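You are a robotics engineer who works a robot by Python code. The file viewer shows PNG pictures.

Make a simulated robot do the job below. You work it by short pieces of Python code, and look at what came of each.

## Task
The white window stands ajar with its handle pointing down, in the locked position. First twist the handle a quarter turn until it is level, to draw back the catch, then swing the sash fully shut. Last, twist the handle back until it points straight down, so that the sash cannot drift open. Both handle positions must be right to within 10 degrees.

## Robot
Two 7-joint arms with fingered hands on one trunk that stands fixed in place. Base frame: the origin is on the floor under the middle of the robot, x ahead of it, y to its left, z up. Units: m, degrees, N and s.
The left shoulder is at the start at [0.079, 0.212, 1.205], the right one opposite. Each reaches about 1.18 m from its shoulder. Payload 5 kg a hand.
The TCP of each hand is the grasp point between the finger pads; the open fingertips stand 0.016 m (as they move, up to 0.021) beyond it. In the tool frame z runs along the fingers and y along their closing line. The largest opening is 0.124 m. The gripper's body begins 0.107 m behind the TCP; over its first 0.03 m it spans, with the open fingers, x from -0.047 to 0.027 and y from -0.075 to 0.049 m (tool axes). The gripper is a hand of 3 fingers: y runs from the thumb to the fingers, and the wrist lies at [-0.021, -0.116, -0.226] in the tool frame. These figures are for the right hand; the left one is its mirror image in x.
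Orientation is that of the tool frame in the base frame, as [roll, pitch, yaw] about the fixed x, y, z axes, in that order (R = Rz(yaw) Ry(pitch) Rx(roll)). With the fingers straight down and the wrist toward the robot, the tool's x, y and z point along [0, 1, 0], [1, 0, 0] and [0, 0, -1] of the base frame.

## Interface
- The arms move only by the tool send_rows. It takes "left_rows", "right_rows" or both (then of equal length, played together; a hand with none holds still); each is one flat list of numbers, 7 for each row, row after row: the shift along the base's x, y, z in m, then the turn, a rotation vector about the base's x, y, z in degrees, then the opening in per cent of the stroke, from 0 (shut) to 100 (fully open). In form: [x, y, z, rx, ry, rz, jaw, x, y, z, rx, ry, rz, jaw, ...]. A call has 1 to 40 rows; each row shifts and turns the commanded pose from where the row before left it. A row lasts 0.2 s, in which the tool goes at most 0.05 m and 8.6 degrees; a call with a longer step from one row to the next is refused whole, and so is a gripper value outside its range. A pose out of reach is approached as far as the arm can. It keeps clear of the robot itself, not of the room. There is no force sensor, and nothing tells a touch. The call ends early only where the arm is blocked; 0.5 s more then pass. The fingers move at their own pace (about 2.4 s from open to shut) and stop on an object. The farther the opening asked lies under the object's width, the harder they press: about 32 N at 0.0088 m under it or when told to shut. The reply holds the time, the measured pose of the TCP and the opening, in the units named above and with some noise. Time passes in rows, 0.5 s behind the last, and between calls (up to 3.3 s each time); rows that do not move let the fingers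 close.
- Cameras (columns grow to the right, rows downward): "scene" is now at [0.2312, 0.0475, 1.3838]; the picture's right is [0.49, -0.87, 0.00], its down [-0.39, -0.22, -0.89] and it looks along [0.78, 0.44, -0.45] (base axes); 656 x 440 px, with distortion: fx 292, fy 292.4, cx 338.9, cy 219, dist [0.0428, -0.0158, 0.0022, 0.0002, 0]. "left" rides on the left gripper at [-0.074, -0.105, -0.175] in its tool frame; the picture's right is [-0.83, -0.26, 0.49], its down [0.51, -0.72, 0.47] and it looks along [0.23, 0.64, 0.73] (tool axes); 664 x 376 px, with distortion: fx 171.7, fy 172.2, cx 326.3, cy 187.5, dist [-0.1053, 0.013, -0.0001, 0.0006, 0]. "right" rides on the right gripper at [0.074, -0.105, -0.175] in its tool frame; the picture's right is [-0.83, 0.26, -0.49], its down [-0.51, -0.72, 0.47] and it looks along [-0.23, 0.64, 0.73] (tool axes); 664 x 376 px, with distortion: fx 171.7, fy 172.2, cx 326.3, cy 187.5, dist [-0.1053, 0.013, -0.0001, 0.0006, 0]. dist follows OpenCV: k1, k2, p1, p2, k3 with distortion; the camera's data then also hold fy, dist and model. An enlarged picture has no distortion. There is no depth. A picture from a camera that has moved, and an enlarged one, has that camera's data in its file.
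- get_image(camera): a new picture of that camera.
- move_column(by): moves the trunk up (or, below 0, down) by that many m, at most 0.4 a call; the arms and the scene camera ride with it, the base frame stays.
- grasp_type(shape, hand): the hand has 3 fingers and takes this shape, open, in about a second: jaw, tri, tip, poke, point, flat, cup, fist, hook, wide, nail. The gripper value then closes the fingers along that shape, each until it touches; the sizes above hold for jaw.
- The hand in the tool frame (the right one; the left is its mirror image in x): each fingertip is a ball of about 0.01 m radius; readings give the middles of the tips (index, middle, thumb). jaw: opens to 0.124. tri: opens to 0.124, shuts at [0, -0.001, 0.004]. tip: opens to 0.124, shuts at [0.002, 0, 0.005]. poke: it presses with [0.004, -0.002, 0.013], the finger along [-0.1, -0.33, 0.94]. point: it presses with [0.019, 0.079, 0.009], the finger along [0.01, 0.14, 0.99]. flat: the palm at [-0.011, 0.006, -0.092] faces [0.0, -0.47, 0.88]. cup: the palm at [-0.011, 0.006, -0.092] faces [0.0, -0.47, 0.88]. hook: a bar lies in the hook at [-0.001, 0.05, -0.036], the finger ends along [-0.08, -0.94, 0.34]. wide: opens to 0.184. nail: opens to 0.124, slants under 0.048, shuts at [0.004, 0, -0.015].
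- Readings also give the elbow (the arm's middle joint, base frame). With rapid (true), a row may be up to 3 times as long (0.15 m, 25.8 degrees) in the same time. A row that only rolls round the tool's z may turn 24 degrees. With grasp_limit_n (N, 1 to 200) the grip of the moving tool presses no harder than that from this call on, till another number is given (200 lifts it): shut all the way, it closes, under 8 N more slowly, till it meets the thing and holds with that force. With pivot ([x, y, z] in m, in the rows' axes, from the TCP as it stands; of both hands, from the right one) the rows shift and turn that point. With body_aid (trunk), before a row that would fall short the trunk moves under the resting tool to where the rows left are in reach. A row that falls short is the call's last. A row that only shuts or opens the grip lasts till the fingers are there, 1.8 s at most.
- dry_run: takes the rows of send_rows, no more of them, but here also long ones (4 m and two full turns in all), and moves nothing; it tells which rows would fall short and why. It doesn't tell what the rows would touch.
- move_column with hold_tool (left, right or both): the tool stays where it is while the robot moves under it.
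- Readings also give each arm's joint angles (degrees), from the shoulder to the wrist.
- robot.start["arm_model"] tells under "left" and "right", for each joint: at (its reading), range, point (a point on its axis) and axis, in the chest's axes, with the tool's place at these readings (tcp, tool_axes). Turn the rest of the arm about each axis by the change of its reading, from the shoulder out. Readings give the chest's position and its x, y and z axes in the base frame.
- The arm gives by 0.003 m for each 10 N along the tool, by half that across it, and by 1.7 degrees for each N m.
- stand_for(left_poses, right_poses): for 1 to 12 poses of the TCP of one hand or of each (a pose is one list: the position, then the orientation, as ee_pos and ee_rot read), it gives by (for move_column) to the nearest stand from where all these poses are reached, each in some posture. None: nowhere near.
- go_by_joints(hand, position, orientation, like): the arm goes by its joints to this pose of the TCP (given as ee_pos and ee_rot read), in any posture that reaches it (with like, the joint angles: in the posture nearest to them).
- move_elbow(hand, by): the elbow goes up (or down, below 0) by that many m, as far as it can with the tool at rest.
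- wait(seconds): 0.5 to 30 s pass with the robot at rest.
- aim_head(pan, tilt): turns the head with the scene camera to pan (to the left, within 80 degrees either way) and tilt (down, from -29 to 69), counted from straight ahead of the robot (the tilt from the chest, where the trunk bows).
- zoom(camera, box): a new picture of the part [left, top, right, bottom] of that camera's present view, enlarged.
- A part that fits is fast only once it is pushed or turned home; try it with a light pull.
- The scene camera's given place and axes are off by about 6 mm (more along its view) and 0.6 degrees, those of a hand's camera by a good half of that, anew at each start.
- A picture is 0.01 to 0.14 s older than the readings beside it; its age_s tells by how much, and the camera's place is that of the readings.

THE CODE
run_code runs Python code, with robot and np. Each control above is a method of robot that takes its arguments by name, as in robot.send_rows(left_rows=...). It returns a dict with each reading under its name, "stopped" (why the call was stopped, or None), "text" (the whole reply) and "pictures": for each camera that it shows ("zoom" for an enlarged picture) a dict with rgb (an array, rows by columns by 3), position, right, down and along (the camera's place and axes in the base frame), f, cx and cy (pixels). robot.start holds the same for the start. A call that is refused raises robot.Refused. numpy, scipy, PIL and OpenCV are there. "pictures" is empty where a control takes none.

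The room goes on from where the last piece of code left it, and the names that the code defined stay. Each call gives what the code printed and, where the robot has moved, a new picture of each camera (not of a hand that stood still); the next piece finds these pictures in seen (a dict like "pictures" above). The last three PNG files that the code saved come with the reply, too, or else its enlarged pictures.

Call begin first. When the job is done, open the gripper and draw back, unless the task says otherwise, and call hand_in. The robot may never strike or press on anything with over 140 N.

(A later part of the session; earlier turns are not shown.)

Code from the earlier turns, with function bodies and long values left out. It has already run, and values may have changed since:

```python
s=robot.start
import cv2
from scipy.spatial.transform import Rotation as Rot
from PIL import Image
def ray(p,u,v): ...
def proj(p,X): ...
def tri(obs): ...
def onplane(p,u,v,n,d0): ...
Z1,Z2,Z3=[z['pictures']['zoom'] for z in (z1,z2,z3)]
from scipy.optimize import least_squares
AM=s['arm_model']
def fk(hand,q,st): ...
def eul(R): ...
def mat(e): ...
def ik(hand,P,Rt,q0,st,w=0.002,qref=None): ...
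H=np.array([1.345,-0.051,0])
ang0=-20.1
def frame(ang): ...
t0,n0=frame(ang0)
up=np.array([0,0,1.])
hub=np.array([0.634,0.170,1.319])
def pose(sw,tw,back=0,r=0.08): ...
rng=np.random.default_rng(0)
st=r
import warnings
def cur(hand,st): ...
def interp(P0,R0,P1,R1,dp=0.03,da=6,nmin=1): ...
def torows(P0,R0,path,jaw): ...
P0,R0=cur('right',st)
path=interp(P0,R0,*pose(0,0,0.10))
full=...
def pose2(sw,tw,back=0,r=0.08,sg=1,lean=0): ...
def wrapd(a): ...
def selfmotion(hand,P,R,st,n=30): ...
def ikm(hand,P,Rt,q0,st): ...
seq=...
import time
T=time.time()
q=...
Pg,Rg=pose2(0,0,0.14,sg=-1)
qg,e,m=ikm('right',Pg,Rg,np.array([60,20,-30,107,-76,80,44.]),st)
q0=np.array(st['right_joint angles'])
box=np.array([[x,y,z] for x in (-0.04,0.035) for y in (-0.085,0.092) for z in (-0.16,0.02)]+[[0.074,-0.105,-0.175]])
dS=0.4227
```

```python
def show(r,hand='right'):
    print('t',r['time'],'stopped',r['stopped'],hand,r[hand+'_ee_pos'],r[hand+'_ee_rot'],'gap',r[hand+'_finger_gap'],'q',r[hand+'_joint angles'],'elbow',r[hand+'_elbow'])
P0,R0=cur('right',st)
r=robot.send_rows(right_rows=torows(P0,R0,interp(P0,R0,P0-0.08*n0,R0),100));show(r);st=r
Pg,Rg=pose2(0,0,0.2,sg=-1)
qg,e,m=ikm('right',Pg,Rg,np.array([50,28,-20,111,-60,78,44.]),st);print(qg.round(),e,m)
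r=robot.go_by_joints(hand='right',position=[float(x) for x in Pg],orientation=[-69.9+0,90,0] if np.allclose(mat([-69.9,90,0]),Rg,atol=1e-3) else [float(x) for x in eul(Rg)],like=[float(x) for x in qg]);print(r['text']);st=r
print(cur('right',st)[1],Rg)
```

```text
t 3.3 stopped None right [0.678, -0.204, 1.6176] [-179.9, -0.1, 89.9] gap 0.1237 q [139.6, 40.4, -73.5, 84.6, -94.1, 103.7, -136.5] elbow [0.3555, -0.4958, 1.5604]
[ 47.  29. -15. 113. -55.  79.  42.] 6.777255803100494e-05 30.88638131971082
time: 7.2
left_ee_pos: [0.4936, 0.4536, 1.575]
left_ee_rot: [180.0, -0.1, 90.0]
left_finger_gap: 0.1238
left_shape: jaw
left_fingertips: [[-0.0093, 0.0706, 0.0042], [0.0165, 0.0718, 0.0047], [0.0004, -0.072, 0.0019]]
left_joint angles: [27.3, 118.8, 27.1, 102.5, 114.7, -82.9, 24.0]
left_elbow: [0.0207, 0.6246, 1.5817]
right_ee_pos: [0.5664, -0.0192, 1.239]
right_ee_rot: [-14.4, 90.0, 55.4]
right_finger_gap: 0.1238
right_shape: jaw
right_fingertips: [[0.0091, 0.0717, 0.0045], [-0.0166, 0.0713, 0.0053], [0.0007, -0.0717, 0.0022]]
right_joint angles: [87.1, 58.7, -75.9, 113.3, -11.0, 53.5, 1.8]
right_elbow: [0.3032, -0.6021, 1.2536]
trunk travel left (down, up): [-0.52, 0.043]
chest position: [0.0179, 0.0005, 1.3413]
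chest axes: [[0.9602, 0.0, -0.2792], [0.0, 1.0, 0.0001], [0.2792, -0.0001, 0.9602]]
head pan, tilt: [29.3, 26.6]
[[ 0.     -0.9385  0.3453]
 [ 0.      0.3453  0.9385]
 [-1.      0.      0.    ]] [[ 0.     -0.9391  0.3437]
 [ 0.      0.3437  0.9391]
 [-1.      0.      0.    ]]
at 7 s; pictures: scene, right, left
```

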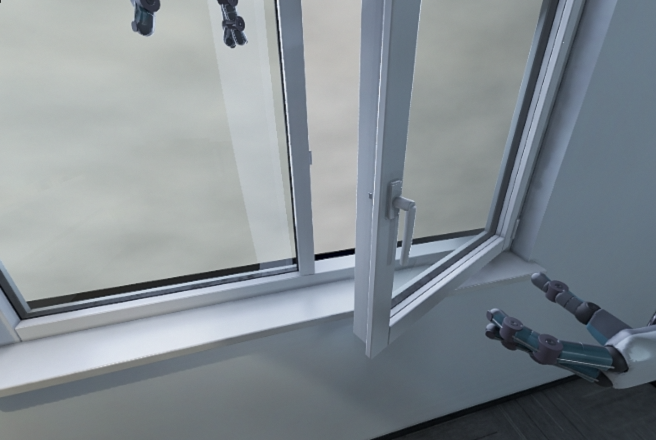

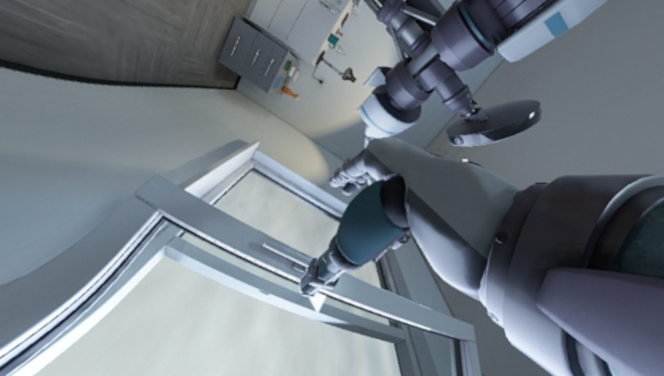

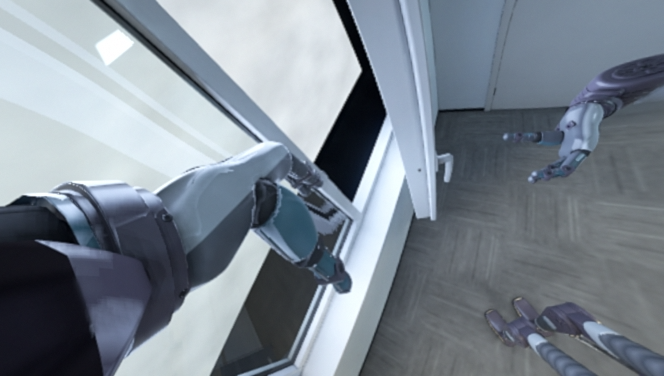

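```python
r=robot.move_elbow(hand='right',by=-0.18);show(r);st=r
P0,R0=cur('right',st)
r=robot.send_rows(right_rows=torows(P0,R0,interp(P0,R0,*pose2(0,0,0.09,sg=-1),dp=0.02),100));show(r);st=r
def zoom_at(cam,X,hw,hh=None):
    p=robot.get_image(camera=cam)['pictures'][cam]
    u,v=proj(p,X)[0];Hh,W=p['rgb'].shape[:2];hh=hh or hw*Hh/W
    box=[int(max(0,u-hw)),int(max(0,v-hh)),int(min(W,u+hw)),int(min(Hh,v+hh))]
    return robot.zoom(camera=cam,box=box)['pictures']['zoom']
A1=zoom_at('scene',hub-0.05*up,95);A2=zoom_at('right',hub-0.05*up,80);A3=zoom_at('left',hub-0.05*up,60)
```

```text
t 9.3 stopped None right [0.5647, -0.0175, 1.2381] [-114.9, 89.8, -45.0] gap 0.1238 q [55.3, 43.5, -31.8, 113.4, -41.4, 65.7, 29.9] elbow [0.2879, -0.5301, 1.0712]
t 11.1 stopped None right [0.6044, 0.0838, 1.2403] [-79.9, 89.9, -9.9] gap 0.1238 q [62.8, 33.0, -40.0, 107.4, -48.5, 61.1, 32.6] elbow [0.3566, -0.4537, 1.0688]
at 11 s; pictures: scene, right, 020_zoom.png, 022_zoom.png, 024_zoom.png
```

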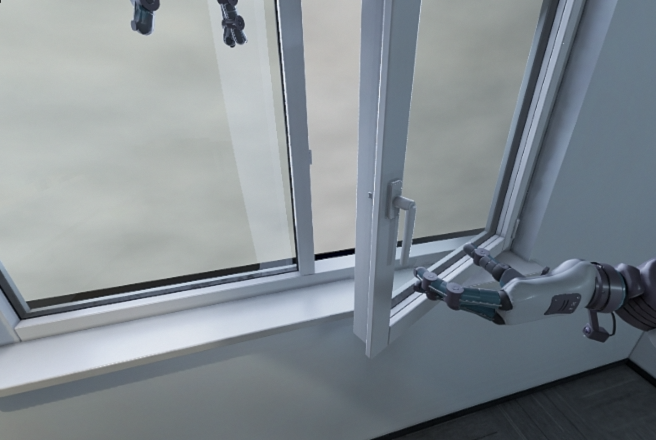

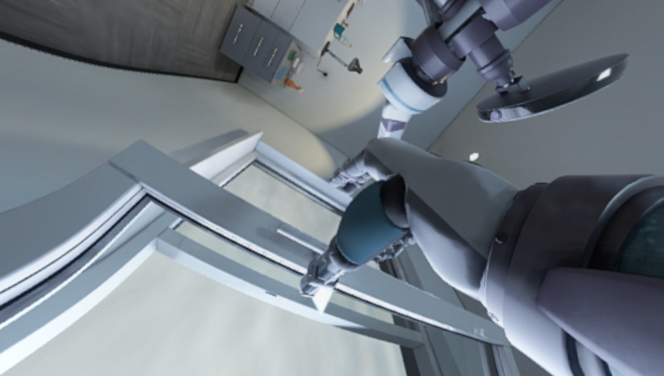

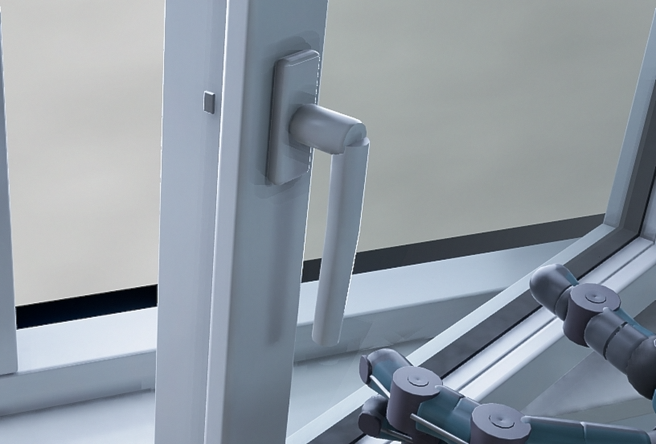

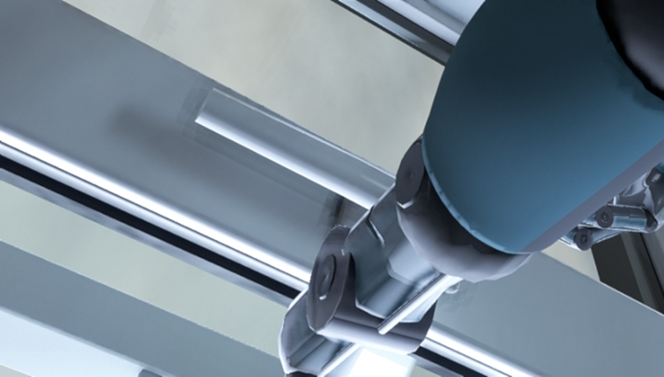

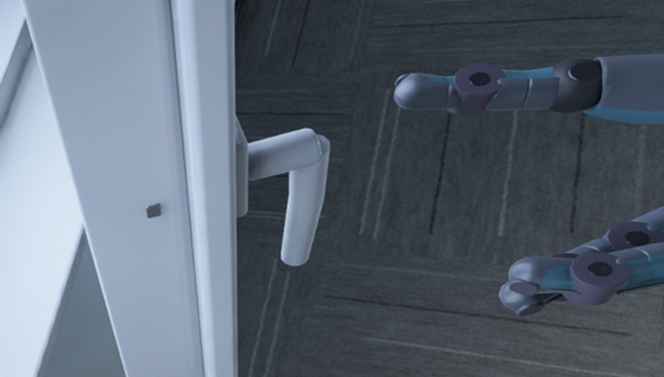

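```python
P,R=cur('right',st)
tips=P+np.array(st['right_fingertips'])@R.T
print(tips)
print('A1',proj(A1,tips));print('A3',proj(A3,tips))
print('thumb tri',tri([(A1,551,285),(A3,411,92)]))
print('index tri',tri([(A1,385,369),(A3,526,274)]))
def loc(X): return np.array([(X-hub)@t0,(X-hub)@n0,X[2]])
for nm,o in dict(tip=[(A1,326,337),(A2,204,106),(A3,295,255)],tip0=[(Z1,327,361),(A2,204,106),(Z3,331,219),(Z2,375,275)],
   catch=[(A1,209,102),(A3,153,210),(Z1,221,146),(Z3,243,181)],hubend=[(A1,354,137),(A3,321,148),(Z1,352,152),(Z2,279,223)],
   hubbase=[(A1,303,125),(Z1,306,155),(Z2,232,192)]).items():
    X,e=tri(o);print(nm,X,loc(X),e)
def overlay(p,pts,name,sc=2):
    im=cv2.resize(p['rgb'],None,fx=sc,fy=sc,interpolation=cv2.INTER_CUBIC).copy()
    for u,v in proj(p,np.array(pts)): cv2.circle(im,(int((u+.5)*sc),int((v+.5)*sc)),3,(255,0,0),-1)
    Image.fromarray(im).save(name)
pts=list(tips)+[hub-up*k for k in (0,0.04,0.08,0.12)]+[hub+n0*k for k in (0.02,0.045)]
overlay(A1,pts,'o1.png');overlay(A2,pts,'o2.png');overlay(A3,pts,'o3.png')
```

```text
[[0.5386 0.1125 1.2311]
 [0.5392 0.1132 1.2568]
 [0.6725 0.0613 1.2397]]
A1 [[383.7471 420.3863]
 [390.0916 372.2913]
 [553.6152 291.8075]]
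A3 [[539.2035 294.1634]
 [550.9035 270.4345]
 [428.5992  89.7048]]
thumb tri (array([0.6796, 0.0649, 1.2376]), array([0.002, 0.002]))
index tri (array([0.5454, 0.1178, 1.2519]), array([0.0015, 0.0015]))
tip [0.6338 0.1683 1.1998] [ 0.0004 -0.0016  1.1998] [0.0019 0.0014 0.002 ]
tip0 [0.6352 0.1682 1.1981] [ 0.0017 -0.0013  1.1981] [0.0007 0.0035 0.0046 0.0043]
catch [0.6461 0.2506 1.3182] [-0.0163  0.0799  1.3182] [0.0013 0.0007 0.0015 0.0026]
hubend [0.6318 0.1647 1.3211] [-0.0002 -0.0058  1.3211] [0.0003 0.0039 0.003  0.0029]
hubbase [0.6395 0.1931 1.319 ] [-0.0028  0.0236  1.319 ] [0.0003 0.0006 0.0005]
at 11 s; pictures: o1.png, o2.png, o3.png
```

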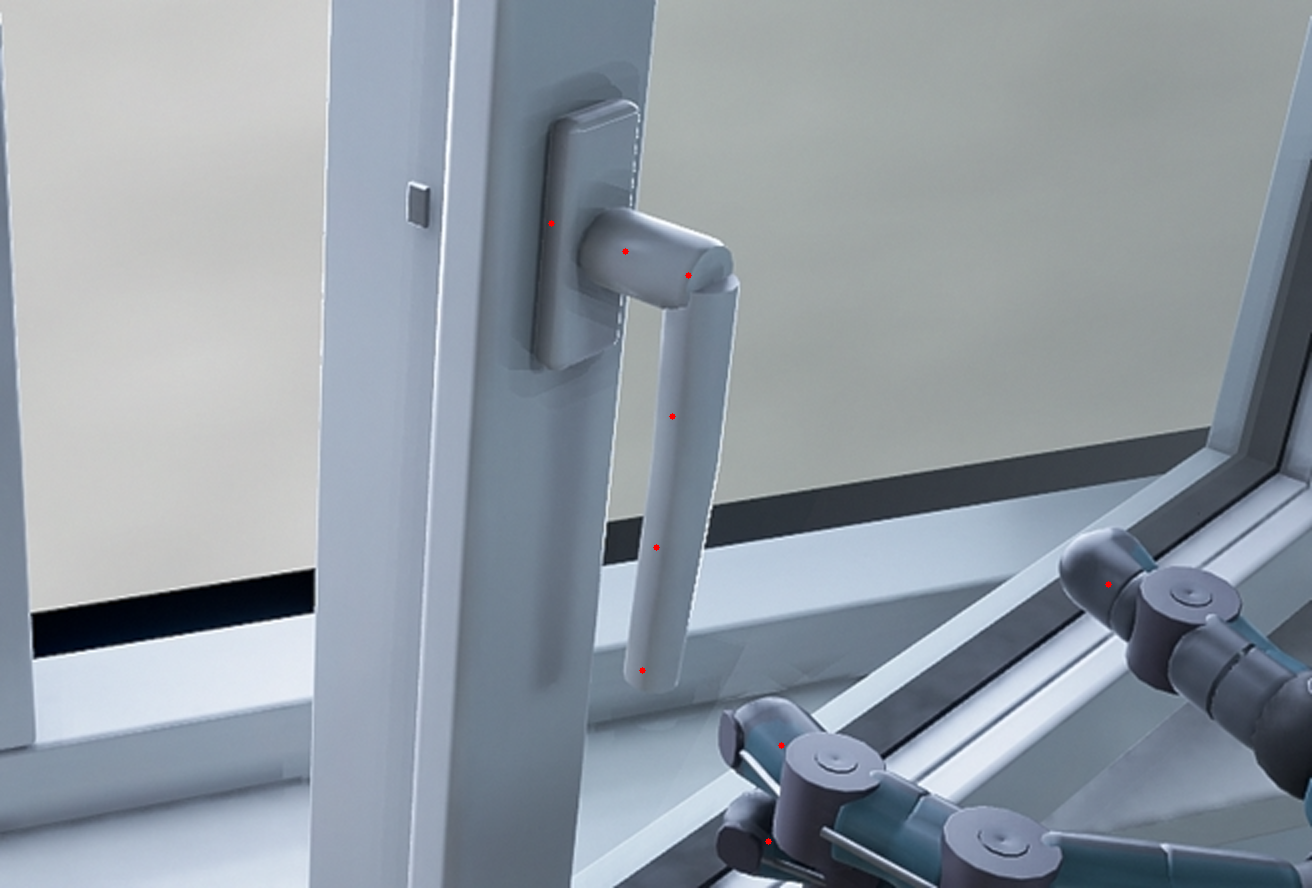

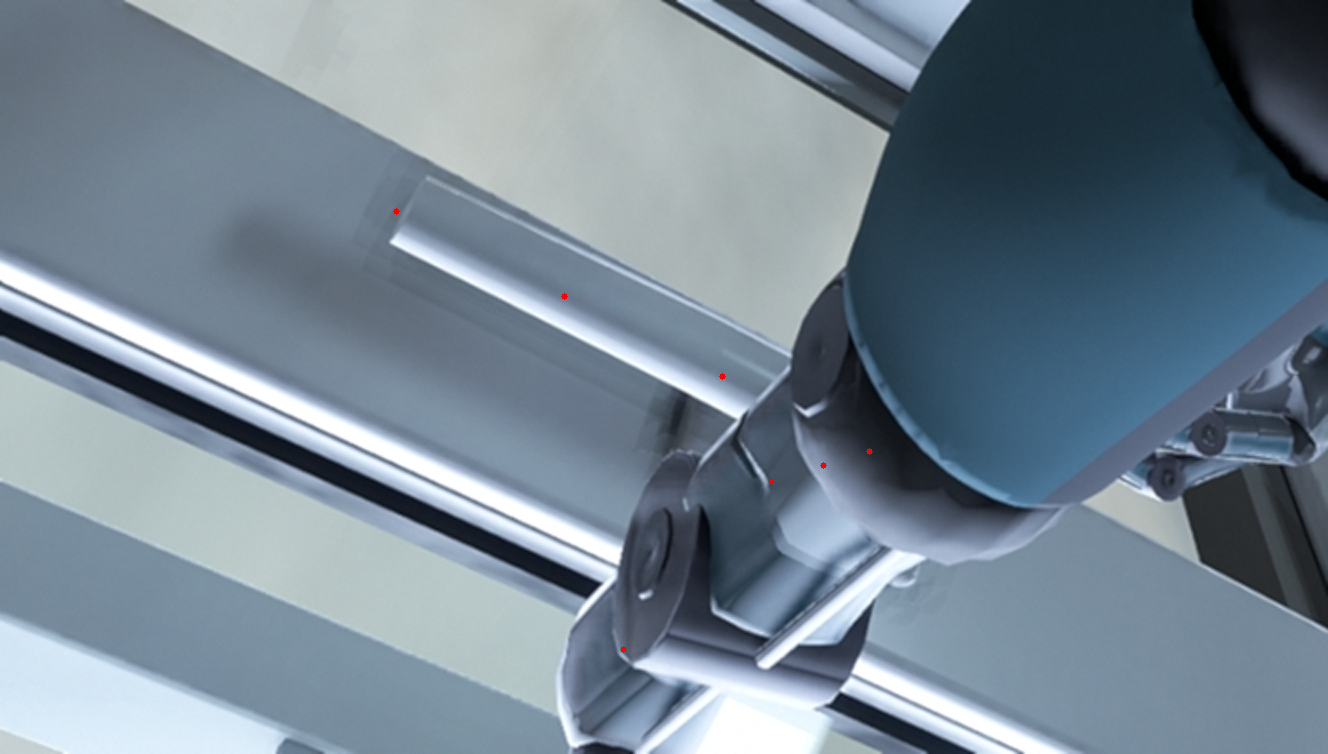

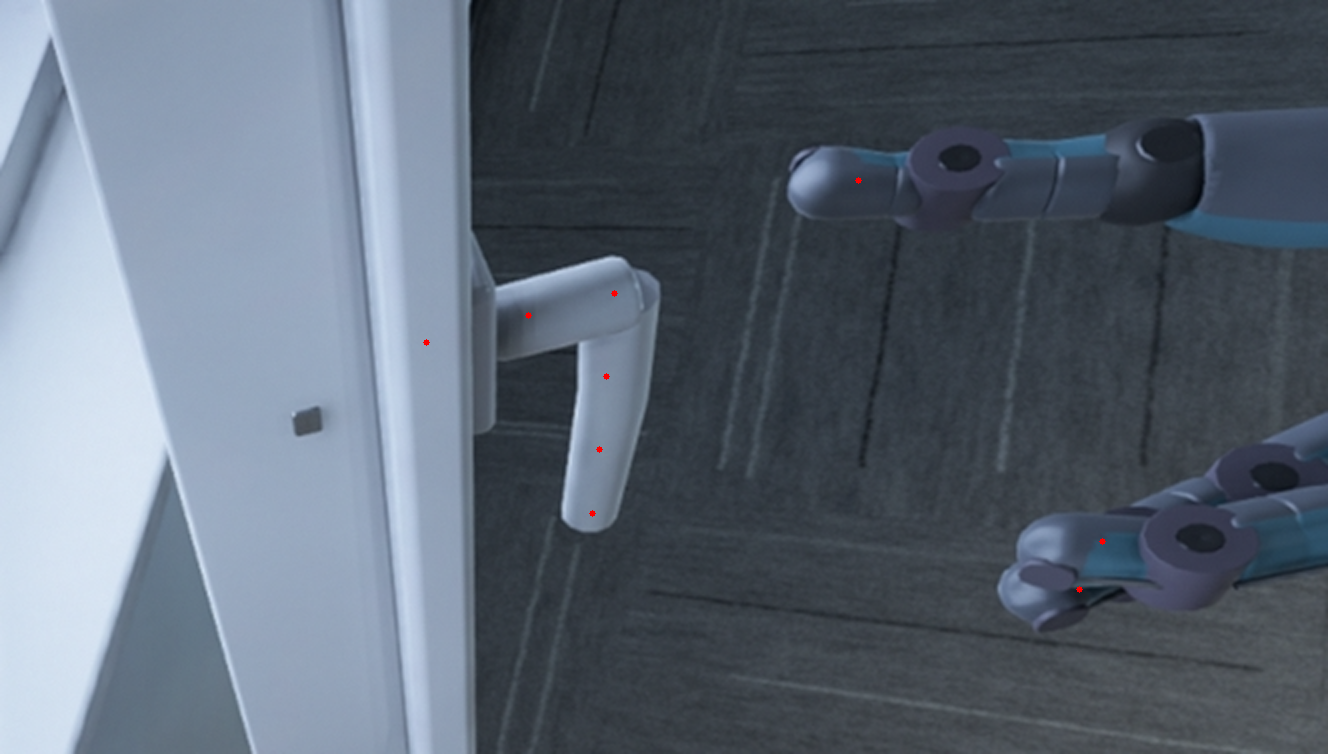

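```python
hub=hub-0.001*t0-0.002*n0
P0,R0=cur('right',st)
path=interp(P0,R0,*pose2(0,0,0.05,sg=-1),dp=0.01)+[pose2(0,0,b,sg=-1) for b in (0.04,0.03,0.02,0.012,0.005,0.0)]
r=robot.send_rows(right_rows=torows(P0,R0,path,50));show(r);st=r
print(pose2(0,0,0,sg=-1)[0],r['right_fingertips'])
A1=zoom_at('scene',hub-0.05*up,95);A2=zoom_at('right',hub-0.05*up,90);A3=zoom_at('left',hub-0.05*up,60)
```

```text
t 13.4 stopped None right [0.6307, 0.1706, 1.239] [-79.9, 89.9, -9.9] gap 0.0623 q [66.8, 24.0, -44.6, 100.7, -53.5, 58.7, 33.2] elbow [0.4014, -0.3827, 1.0721]
[0.6324 0.1685 1.239 ] [[0.0083, 0.0409, 0.0052], [-0.0148, 0.0409, 0.0047], [0.0004, -0.0411, 0.004]]
at 13 s; pictures: scene, right, 028_zoom.png, 030_zoom.png, 032_zoom.png
```

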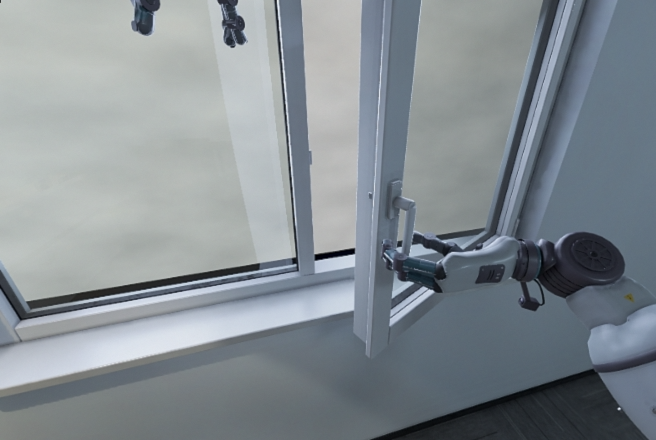

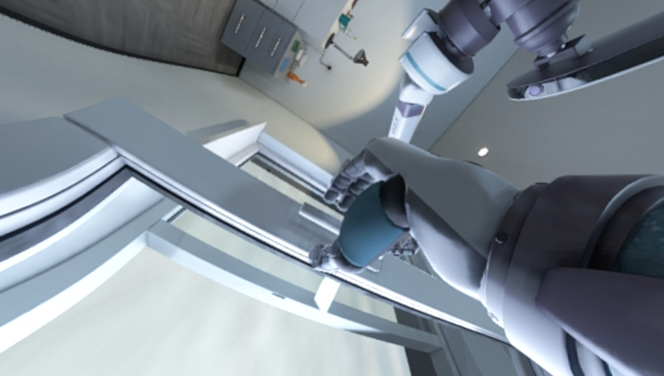

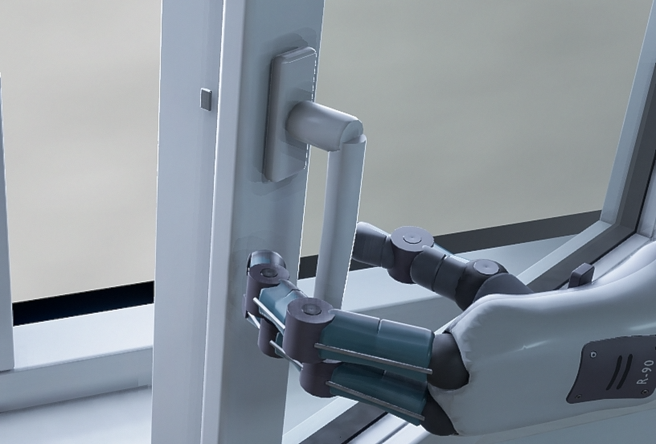

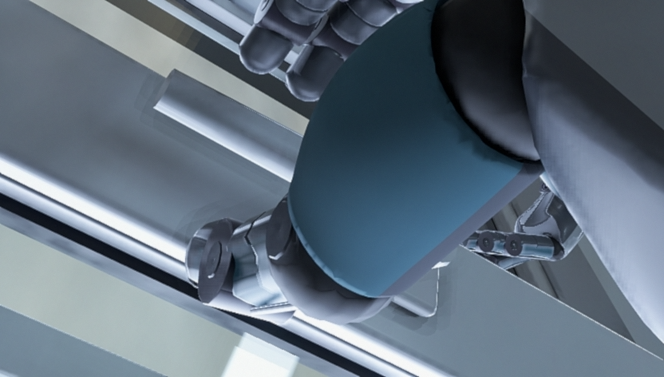

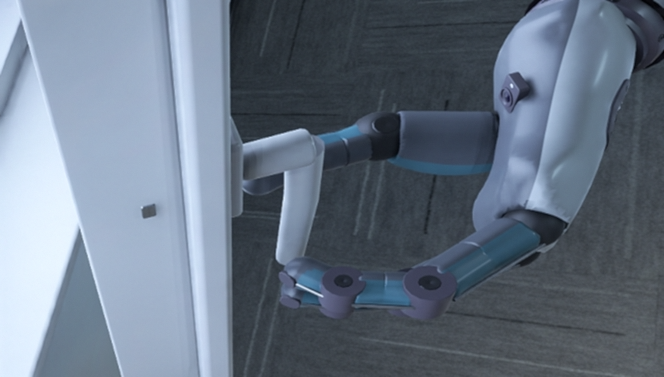

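```python
rs=[robot.wait(seconds=0.5) for i in range(3)]
for r in rs: show(r)
cP=np.mean([r['right_ee_pos'] for r in rs],0);cR=Rot.from_matrix([mat(r['right_ee_rot']) for r in rs]).mean().as_matrix()
print(cP,cP-pose2(0,0,0,sg=-1)[0])
def go(path,jaw,**k):
    global cP,cR,st
    r=robot.send_rows(right_rows=torows(cP,cR,path,jaw),**k);st=r
    cP,cR=path[-1]
    P,R=cur('right',r)
    show(r);print('  err tool mm',((P-cP)@cR*1000).round(1),'rot deg',(np.degrees(Rot.from_matrix(cR.T@R).as_rotvec())).round(1),'tips',r['right_fingertips'])
    if r['stopped']: print(r['text'])
    return r
r=go([pose2(0,0,0,sg=-1)],50)
r=go([pose2(0,0,0,sg=-1)],25)
r=go([pose2(0,0,0,sg=-1)]*3,0)
A1=zoom_at('scene',hub-0.05*up,95);A2=zoom_at('right',hub-0.05*up,90);A3=zoom_at('left',hub-0.05*up,60)
```

```text
t 13.9 stopped None right [0.6317, 0.1697, 1.2399] [-79.9, 89.9, -10.0] gap 0.0623 q [66.8, 24.1, -44.6, 100.7, -53.6, 58.6, 33.2] elbow [0.4014, -0.3827, 1.0721]
t 14.4 stopped None right [0.6317, 0.1696, 1.24] [-79.9, 89.9, -10.0] gap 0.0623 q [66.8, 24.1, -44.6, 100.8, -53.5, 58.6, 33.2] elbow [0.4014, -0.3827, 1.0721]
t 14.9 stopped None right [0.6317, 0.1696, 1.24] [-79.9, 89.9, -10.0] gap 0.0623 q [66.8, 24.1, -44.6, 100.7, -53.5, 58.6, 33.2] elbow [0.4014, -0.3827, 1.0721]
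[0.6317 0.1696 1.24  ] [-0.0007  0.0012  0.001 ]
t 15.4 stopped None right [0.6325, 0.1686, 1.2372] [89.7, 89.4, 159.6] gap 0.0623 q [66.6, 24.1, -44.5, 100.6, -53.2, 58.6, 33.4] elbow [0.4019, -0.3864, 1.0681]
  err tool mm [ 1.8 -0.1  0.2] rot deg [ 0.  -0.   0.6] tips [[0.0083, 0.0409, 0.0052], [-0.0148, 0.0409, 0.0047], [0.0004, -0.0411, 0.004]]
t 16.8 stopped None right [0.6326, 0.1687, 1.2375] [89.7, 89.4, 159.6] gap 0.0312 q [66.6, 24.1, -44.5, 100.6, -53.2, 58.6, 33.4] elbow [0.3998, -0.3836, 1.069]
  err tool mm [ 1.5 -0.1  0.3] rot deg [ 0.  -0.   0.6] tips [[0.0087, 0.0222, 0.004], [-0.0149, 0.0249, 0.0035], [0.0001, -0.0228, 0.0015]]
t 18.8 stopped None right [0.6347, 0.165, 1.2377] [81.7, 89.3, 151.7] gap 0.0057 q [66.6, 24.1, -44.4, 100.3, -53.0, 58.9, 33.2] elbow [0.3998, -0.3836, 1.069]
  err tool mm [ 1.3 -3.4 -2.5] rot deg [-0.1 -0.1  0.7] tips [[0.0114, 0.0037, 0.0019], [-0.0146, 0.0033, 0.0003], [0.0005, -0.0052, 0.0002]]
at 19 s; pictures: scene, right, 041_zoom.png, 043_zoom.png, 045_zoom.png
```

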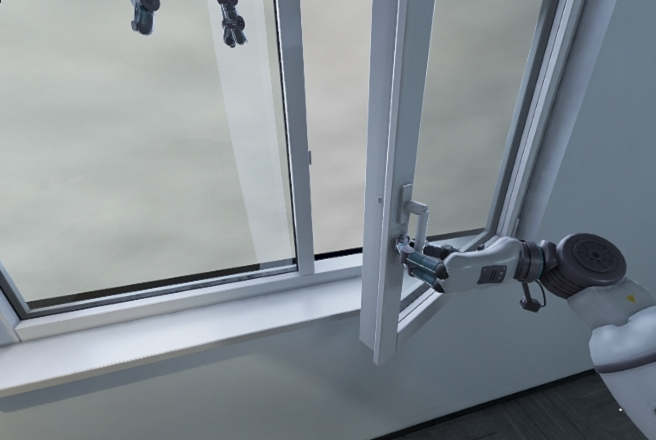

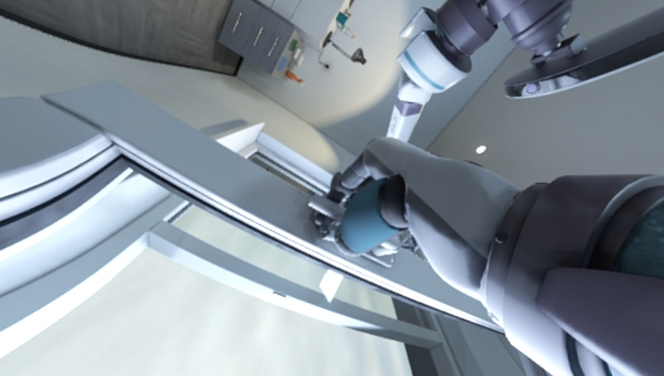

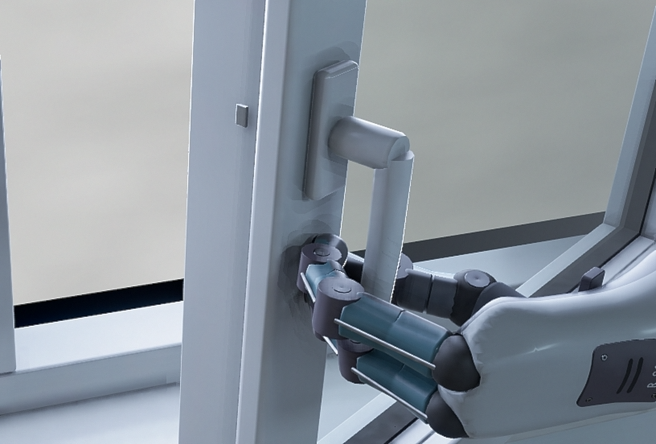

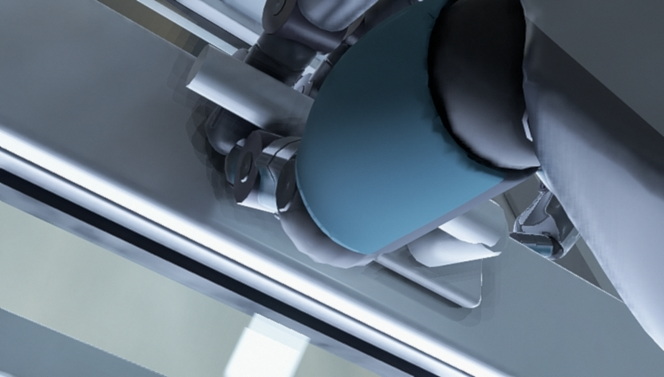

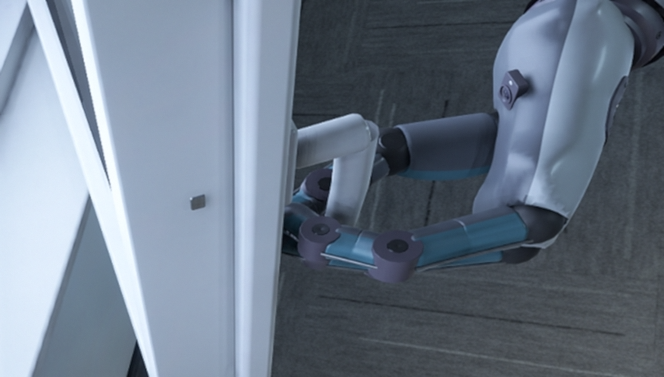

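```python
def swing(X,sw): return H+Rot.from_euler('z',-sw,degrees=True).as_matrix()@(X-H)
def sw_of(X,X0):
    a=X-H;b=X0-H
    return -np.degrees(wrapd(np.degrees(np.arctan2(a[1],a[0])-np.arctan2(b[1],b[0])))*np.pi/180),np.linalg.norm(a[:2])-np.linalg.norm(b[:2]),X[2]-X0[2]
catch0=np.array([0.6461,0.2506,1.3182]);hubend0=np.array([0.6318,0.1647,1.3211])
X,e=tri([(A1,241,115),(A3,197,202)]);print('catch',X,e,sw_of(X,catch0))
X,e=tri([(A1,399,150),(A3,370,133)]);print('hubend',X,e,sw_of(X,hubend0))
P,R=cur('right',st)
print('hubend in tool',(X-P)@R)
X,e=tri([(A2,197,67),(A1,376,322)]);print('tip',X,e,(X-P)@R)
B1=zoom_at('scene',P,40);B2=zoom_at('right',P,55)
```

```text
catch [0.6377 0.2254 1.3172] [0.0005 0.0005] (np.float64(-1.9971425786692123), np.float64(-0.0017669020239465816), np.float64(-0.0010421321174500786))
hubend [0.6235 0.14   1.3205] [0.0024 0.0024] (np.float64(-1.997819782272046), np.float64(0.0012352740545807928), np.float64(-0.0006268106764240056))
hubend in tool [-0.0828  0.003  -0.0271]
tip [0.6313 0.1402 1.2075] [0.009 0.009] [ 0.0301 -0.0056 -0.0245]
at 19 s; pictures: 048_zoom.png, 050_zoom.png
```

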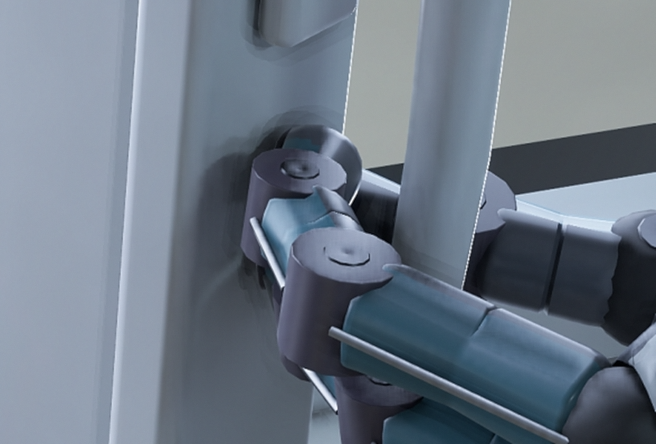

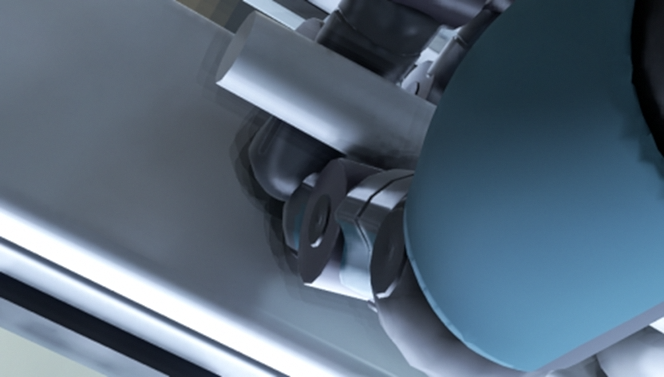

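```python
def on_tool_z(p,u,v,z,P,R):
    X=onplane(p,u,v,R[:,2],R[:,2]@P+z);return (X-P)@R
print('tip (right cam)',on_tool_z(B2,234,48,-0.023,P,R),'hub end',on_tool_z(A2,492,240,-0.027,P,R))
# grasp in the sash frame, from the measured pose
sw0=-2.0
Pn=swing(P,-sw0);print('grasp local t,n,z',(Pn-hub)@t0,(Pn-hub)@n0,(Pn-hub)[2])
hub=hub+t0*((Pn-hub)@t0)*0.6; hub[2]=1.320
gt,gn,gz=(Pn-hub)@t0,(Pn-hub)@n0,(Pn-hub)[2]+0.001
print(hub,gt,gn,gz)
def gp(sw,tw,back=0):
    Rz=Rot.from_euler('z',-sw,degrees=True).as_matrix()
    Rt=Rot.from_rotvec(-n0*np.radians(tw)).as_matrix()
    P=hub+Rt@(up*gz+t0*gt)+n0*(gn-back)
    R=Rt@np.stack([-up,-t0,n0],1)
    return H+Rz@(P-H),Rz@R
r=go(interp(cP,cR,*gp(sw0,0),nmin=3),0)
r=go([gp(sw0,t) for t in (1.5,3,4.5,6)],0)
A1=zoom_at('scene',swing(hub,sw0)-0.05*up,95);A2=zoom_at('right',swing(hub,sw0)-0.05*up,90)
```

```text
tip (right cam) [ 0.0373  0.0016 -0.023 ] hub end [-0.0866 -0.0025 -0.027 ]
grasp local t,n,z 0.002387372767306446 0.023440143202334788 -0.08129999999999993
[0.6337 0.168  1.32  ] 0.0009549491069225656 0.023440143202334784 -0.08130000000000004
t 19.9 stopped None right [0.6351, 0.1645, 1.2378] [67.9, 89.4, 139.6] gap 0.0006 q [66.8, 23.6, -44.1, 99.0, -51.7, 61.1, 31.9] elbow [0.4031, -0.3796, 1.0707]
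  err tool mm [ 0.9 -0.5 -0.4] rot deg [ 0.2 -0.2  0.6] tips [[0.0089, 0.0036, 0.0037], [-0.0147, 0.0035, 0.0014], [-0.0012, -0.0052, 0.0015]]
t 21.3 stopped None right [0.6366, 0.1644, 1.2382] [-89.5, 84.7, -18.0] gap 0.0001 q [68.3, 24.2, -44.8, 99.2, -54.3, 62.1, 29.7] elbow [0.4097, -0.387, 1.082]
  err tool mm [0.4 6.6 0. ] rot deg [ 0.4 -0.   0.7] tips [[0.0082, 0.0063, 0.0054], [-0.0161, 0.0034, 0.0019], [-0.001, -0.004, 0.0016]]
at 21 s; pictures: scene, right, left, 054_zoom.png, 056_zoom.png
```

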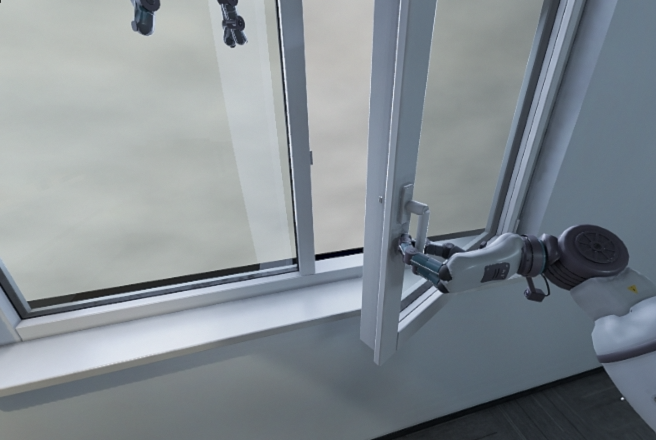

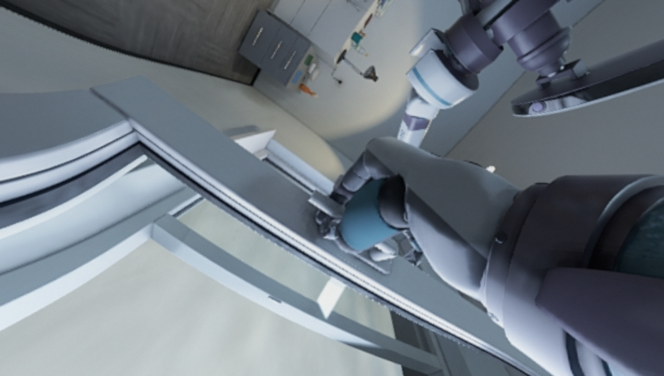

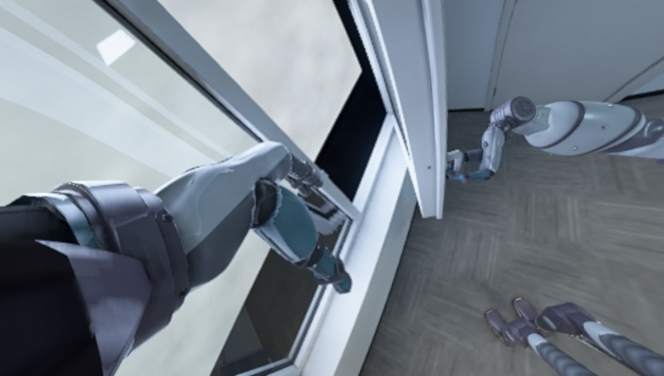

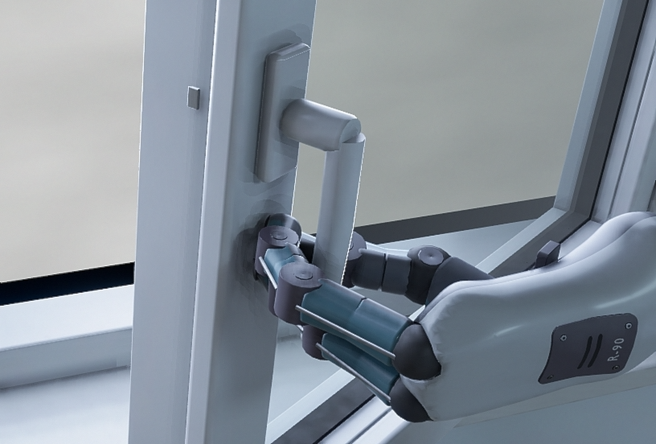

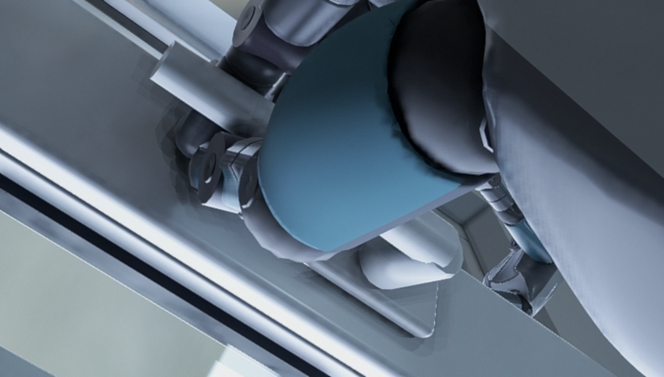

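```python
P,R=cur('right',st)
ts,ns=frame(ang0-sw0)
hs=swing(hub,sw0)
X=onplane(A2,165,60,ns,ns@hs-0.0);print('tip local',(X-hs)@ts,(X-hs)[2])
r=robot.wait(seconds=0.5);show(r);print(((cur('right',r)[0]-cP)@cR*1000).round(1))
r=go([gp(sw0,t) for t in (4,2,1,0.5)],0)
A2=zoom_at('right',swing(hub,sw0)-0.05*up,90)
B1=zoom_at('scene',P,40);B2=zoom_at('right',P,55)
```

```text
tip local -0.002866779402730589 -0.1179845363647769
t 21.8 stopped None right [0.6366, 0.1644, 1.2382] [-90.6, 84.7, -19.1] gap 0.0001 q [68.3, 24.2, -44.8, 99.2, -54.4, 62.1, 29.8] elbow [0.405, -0.3843, 1.0805]
[0.4 6.6 0. ]
t 22.8 stopped None right [0.6352, 0.1649, 1.2371] [163.1, 89.8, -125.1] gap 0.0001 q [67.2, 23.8, -44.3, 99.0, -51.9, 61.4, 31.9] elbow [0.4014, -0.3805, 1.0714]
  err tool mm [1.6 0.2 0.1] rot deg [0.1 0.2 0.6] tips [[0.0078, 0.0055, 0.0051], [-0.0161, 0.0034, 0.0019], [-0.0014, -0.0047, 0.0004]]
at 23 s; pictures: scene, right, 061_zoom.png, 063_zoom.png, 065_zoom.png
```

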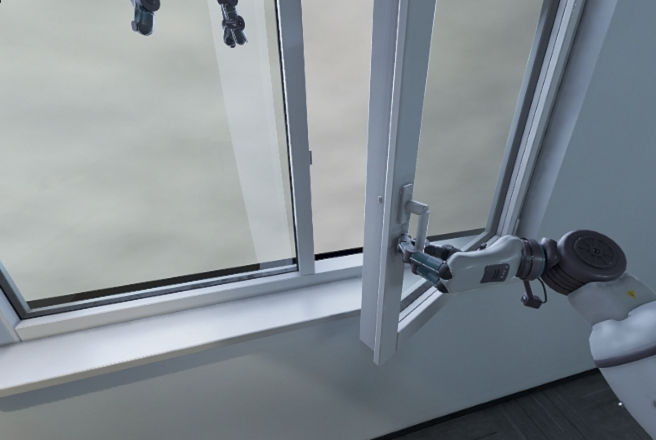

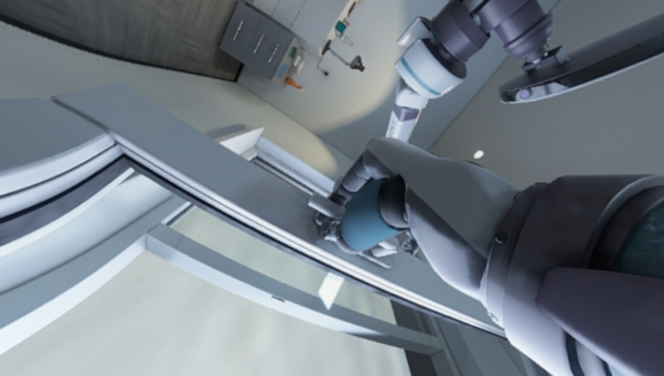

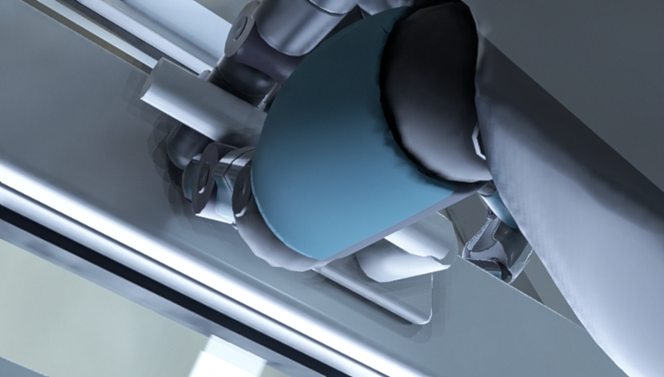

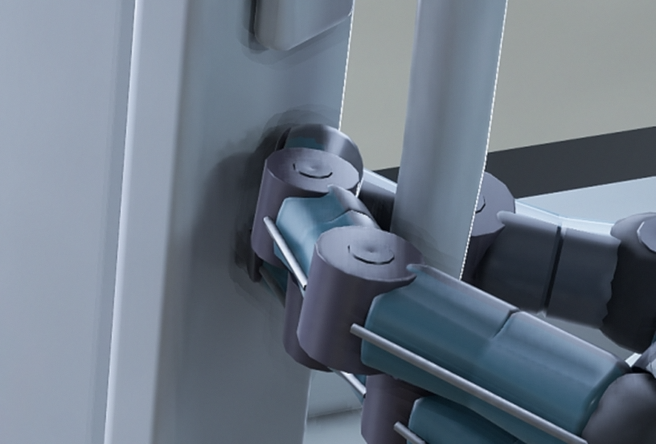

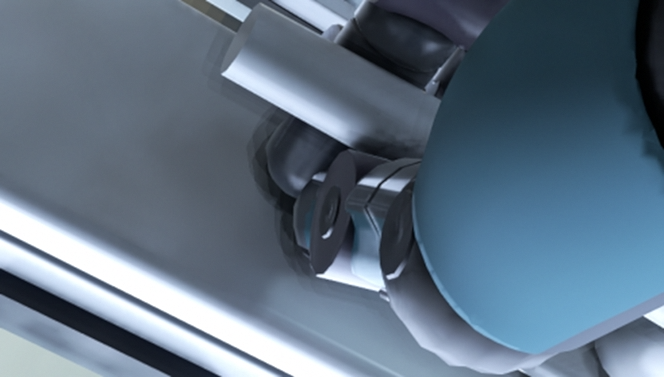

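```python
for t in (-2,-4,-6):
    r=go([gp(sw0,t+1),gp(sw0,t)],0)
    e=(cur('right',r)[0]-cP)@cR
    if abs(e[1])>0.005: break
A1=zoom_at('scene',swing(hub,sw0)-0.05*up,95);A2=zoom_at('right',swing(hub,sw0)-0.05*up,90)
```

```text
t 23.4 stopped None right [0.6348, 0.1654, 1.237] [89.9, 87.6, 161.4] gap 0.0001 q [66.5, 23.7, -44.1, 99.1, -51.0, 60.5, 33.0] elbow [0.3983, -0.3801, 1.0694]
  err tool mm [ 1.6 -2.9  0.4] rot deg [ 0.4 -0.   0.4] tips [[0.0081, 0.0038, 0.0038], [-0.0149, 0.0021, 0.0025], [-0.0012, -0.0071, 0.001]]
t 24.2 stopped None right [0.6342, 0.1641, 1.2364] [89.2, 85.9, 161.1] gap 0.0001 q [66.1, 23.5, -43.9, 99.0, -50.1, 60.4, 33.7] elbow [0.4003, -0.3808, 1.0659]
  err tool mm [ 2.  -5.6 -1. ] rot deg [-0.  -0.1  0.1] tips [[0.0079, 0.0026, 0.0035], [-0.0149, 0.0021, 0.0025], [-0.0012, -0.0071, 0.001]]
at 24 s; pictures: scene, right, 070_zoom.png, 072_zoom.png
```

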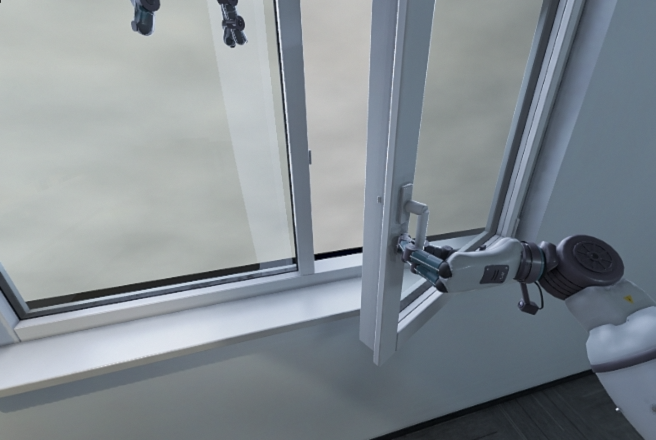

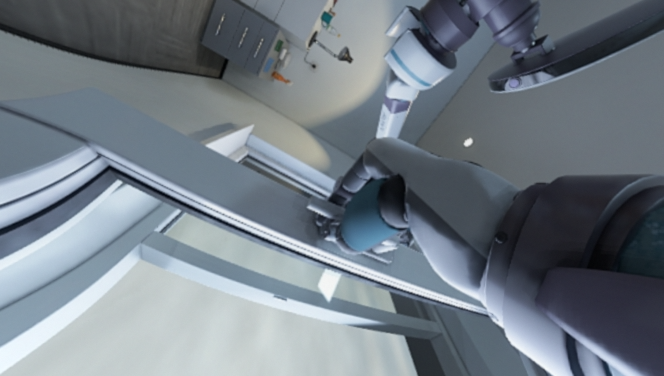

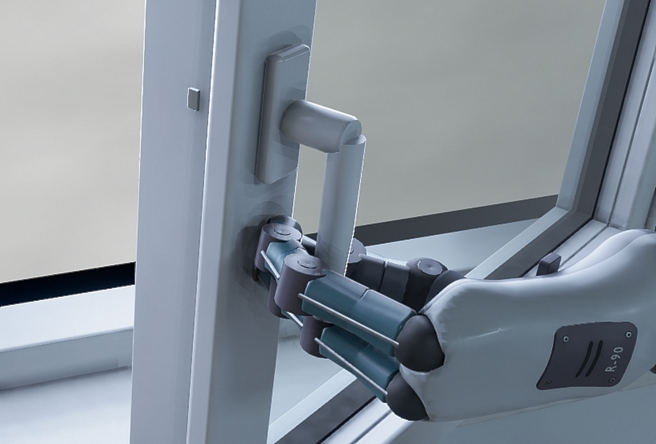

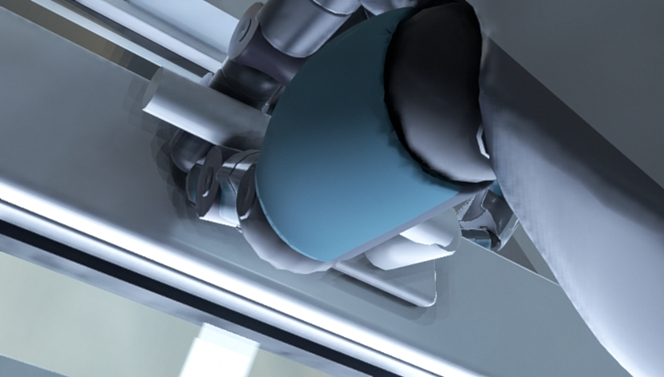

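```python
r=go([gp(sw0,t) for t in (-2,-1,0,0)],0)
PL,RL=cur('left',st)
path=interp(PL,RL,PL+np.array([-0.09,0,0]),RL)+interp(PL+np.array([-0.09,0,0]),RL,PL+np.array([-0.09,-0.13,-0.1]),RL)
print(robot.dry_run(left_rows=torows(PL,RL,path,100))['text'])
r=robot.send_rows(left_rows=torows(PL,RL,path,100));show(r,'left');st=r
C1=zoom_at('left',cur('right',st)[0],45)
```

```text
t 25.2 stopped None right [0.6346, 0.1644, 1.2367] [75.3, 89.4, 146.9] gap 0.0001 q [66.9, 23.7, -44.3, 98.9, -51.6, 61.1, 32.0] elbow [0.3984, -0.382, 1.0706]
  err tool mm [ 2.  -0.1 -0.6] rot deg [ 0.3 -0.2  0.6] tips [[0.0078, 0.0044, 0.0057], [-0.0149, 0.0021, 0.0025], [-0.0012, -0.0071, 0.001]]
every row is in reach
left fingertips at the last pose, as now bent (base frame): [[0.475, 0.314, 1.472], [0.475, 0.339, 1.471], [0.332, 0.323, 1.474]]
t 27.9 stopped None left [0.4017, 0.3244, 1.4756] [180.0, -0.2, 90.0] gap 0.1238 q [37.1, 115.4, 25.5, 129.2, 113.5, -80.6, 46.3] elbow [-0.0075, 0.6366, 1.5497]
at 28 s; pictures: scene, right, left, 078_zoom.png
```

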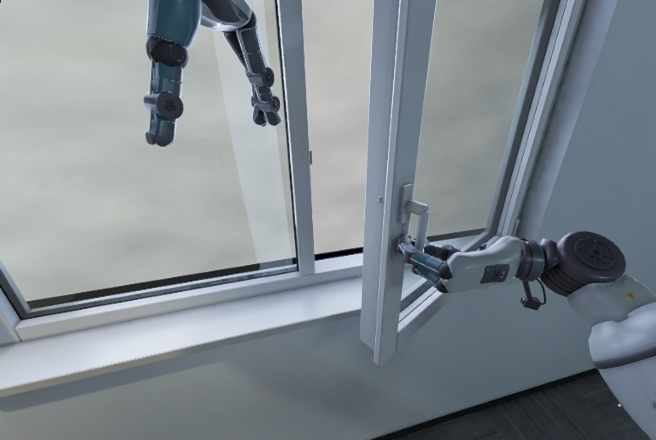

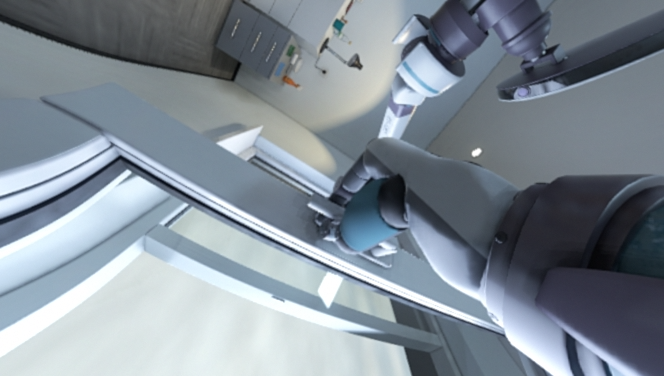

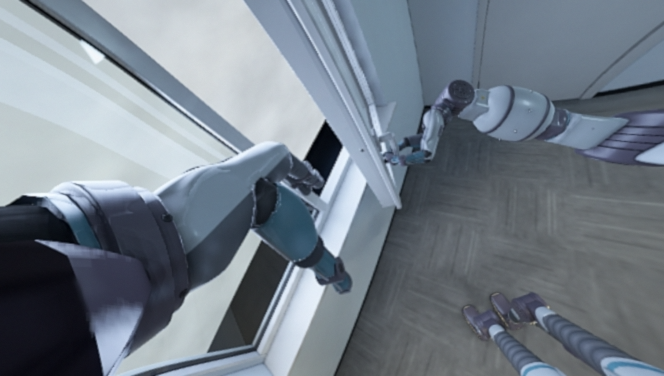

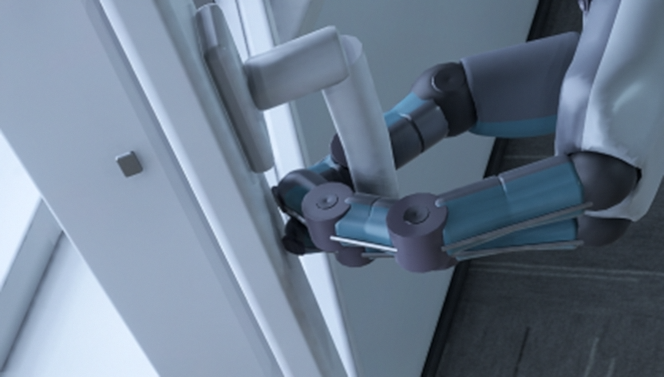

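```python
r=go([gp(sw0,0)]*2,35)
r=go([gp(sw0,0,b) for b in (0.008,0.016,0.024,0.031,0.031)],35)
P,R=cur('right',st)
A1=zoom_at('scene',P,45);A2=zoom_at('right',P,60);C1=zoom_at('left',P,35)
tips=P+np.array(st['right_fingertips'])@R.T
pts=list(tips)+[P+R@np.array([x,0,0.003]) for x in (-0.08,-0.06,-0.04,-0.02,0,0.02,0.04)]
overlay(A1,pts,'o1.png');overlay(A2,pts,'o2.png');overlay(C1,pts,'o3.png')
```

```text
t 29.8 stopped None right [0.6346, 0.1652, 1.2375] [62.2, 89.7, 134.2] gap 0.0434 q [67.1, 23.7, -44.3, 98.8, -51.5, 61.5, 31.8] elbow [0.4016, -0.3823, 1.0743]
  err tool mm [1.2 0.2 0.2] rot deg [-0.1 -0.1  0.3] tips [[0.0075, 0.031, 0.0052], [-0.0143, 0.0304, 0.0053], [0.0003, -0.0323, 0.0049]]
t 31.1 stopped None right [0.6247, 0.1349, 1.2368] [62.2, 89.7, 134.1] gap 0.0434 q [65.6, 26.8, -42.8, 101.4, -50.1, 62.2, 31.8] elbow [0.3857, -0.4049, 1.0665]
  err tool mm [ 1.9  0.2 -0.7] rot deg [-0.  -0.1  0.3] tips [[0.0075, 0.031, 0.0052], [-0.0143, 0.0304, 0.0053], [0.0003, -0.0323, 0.0049]]
at 31 s; pictures: scene, right, o1.png, o2.png, o3.png
```

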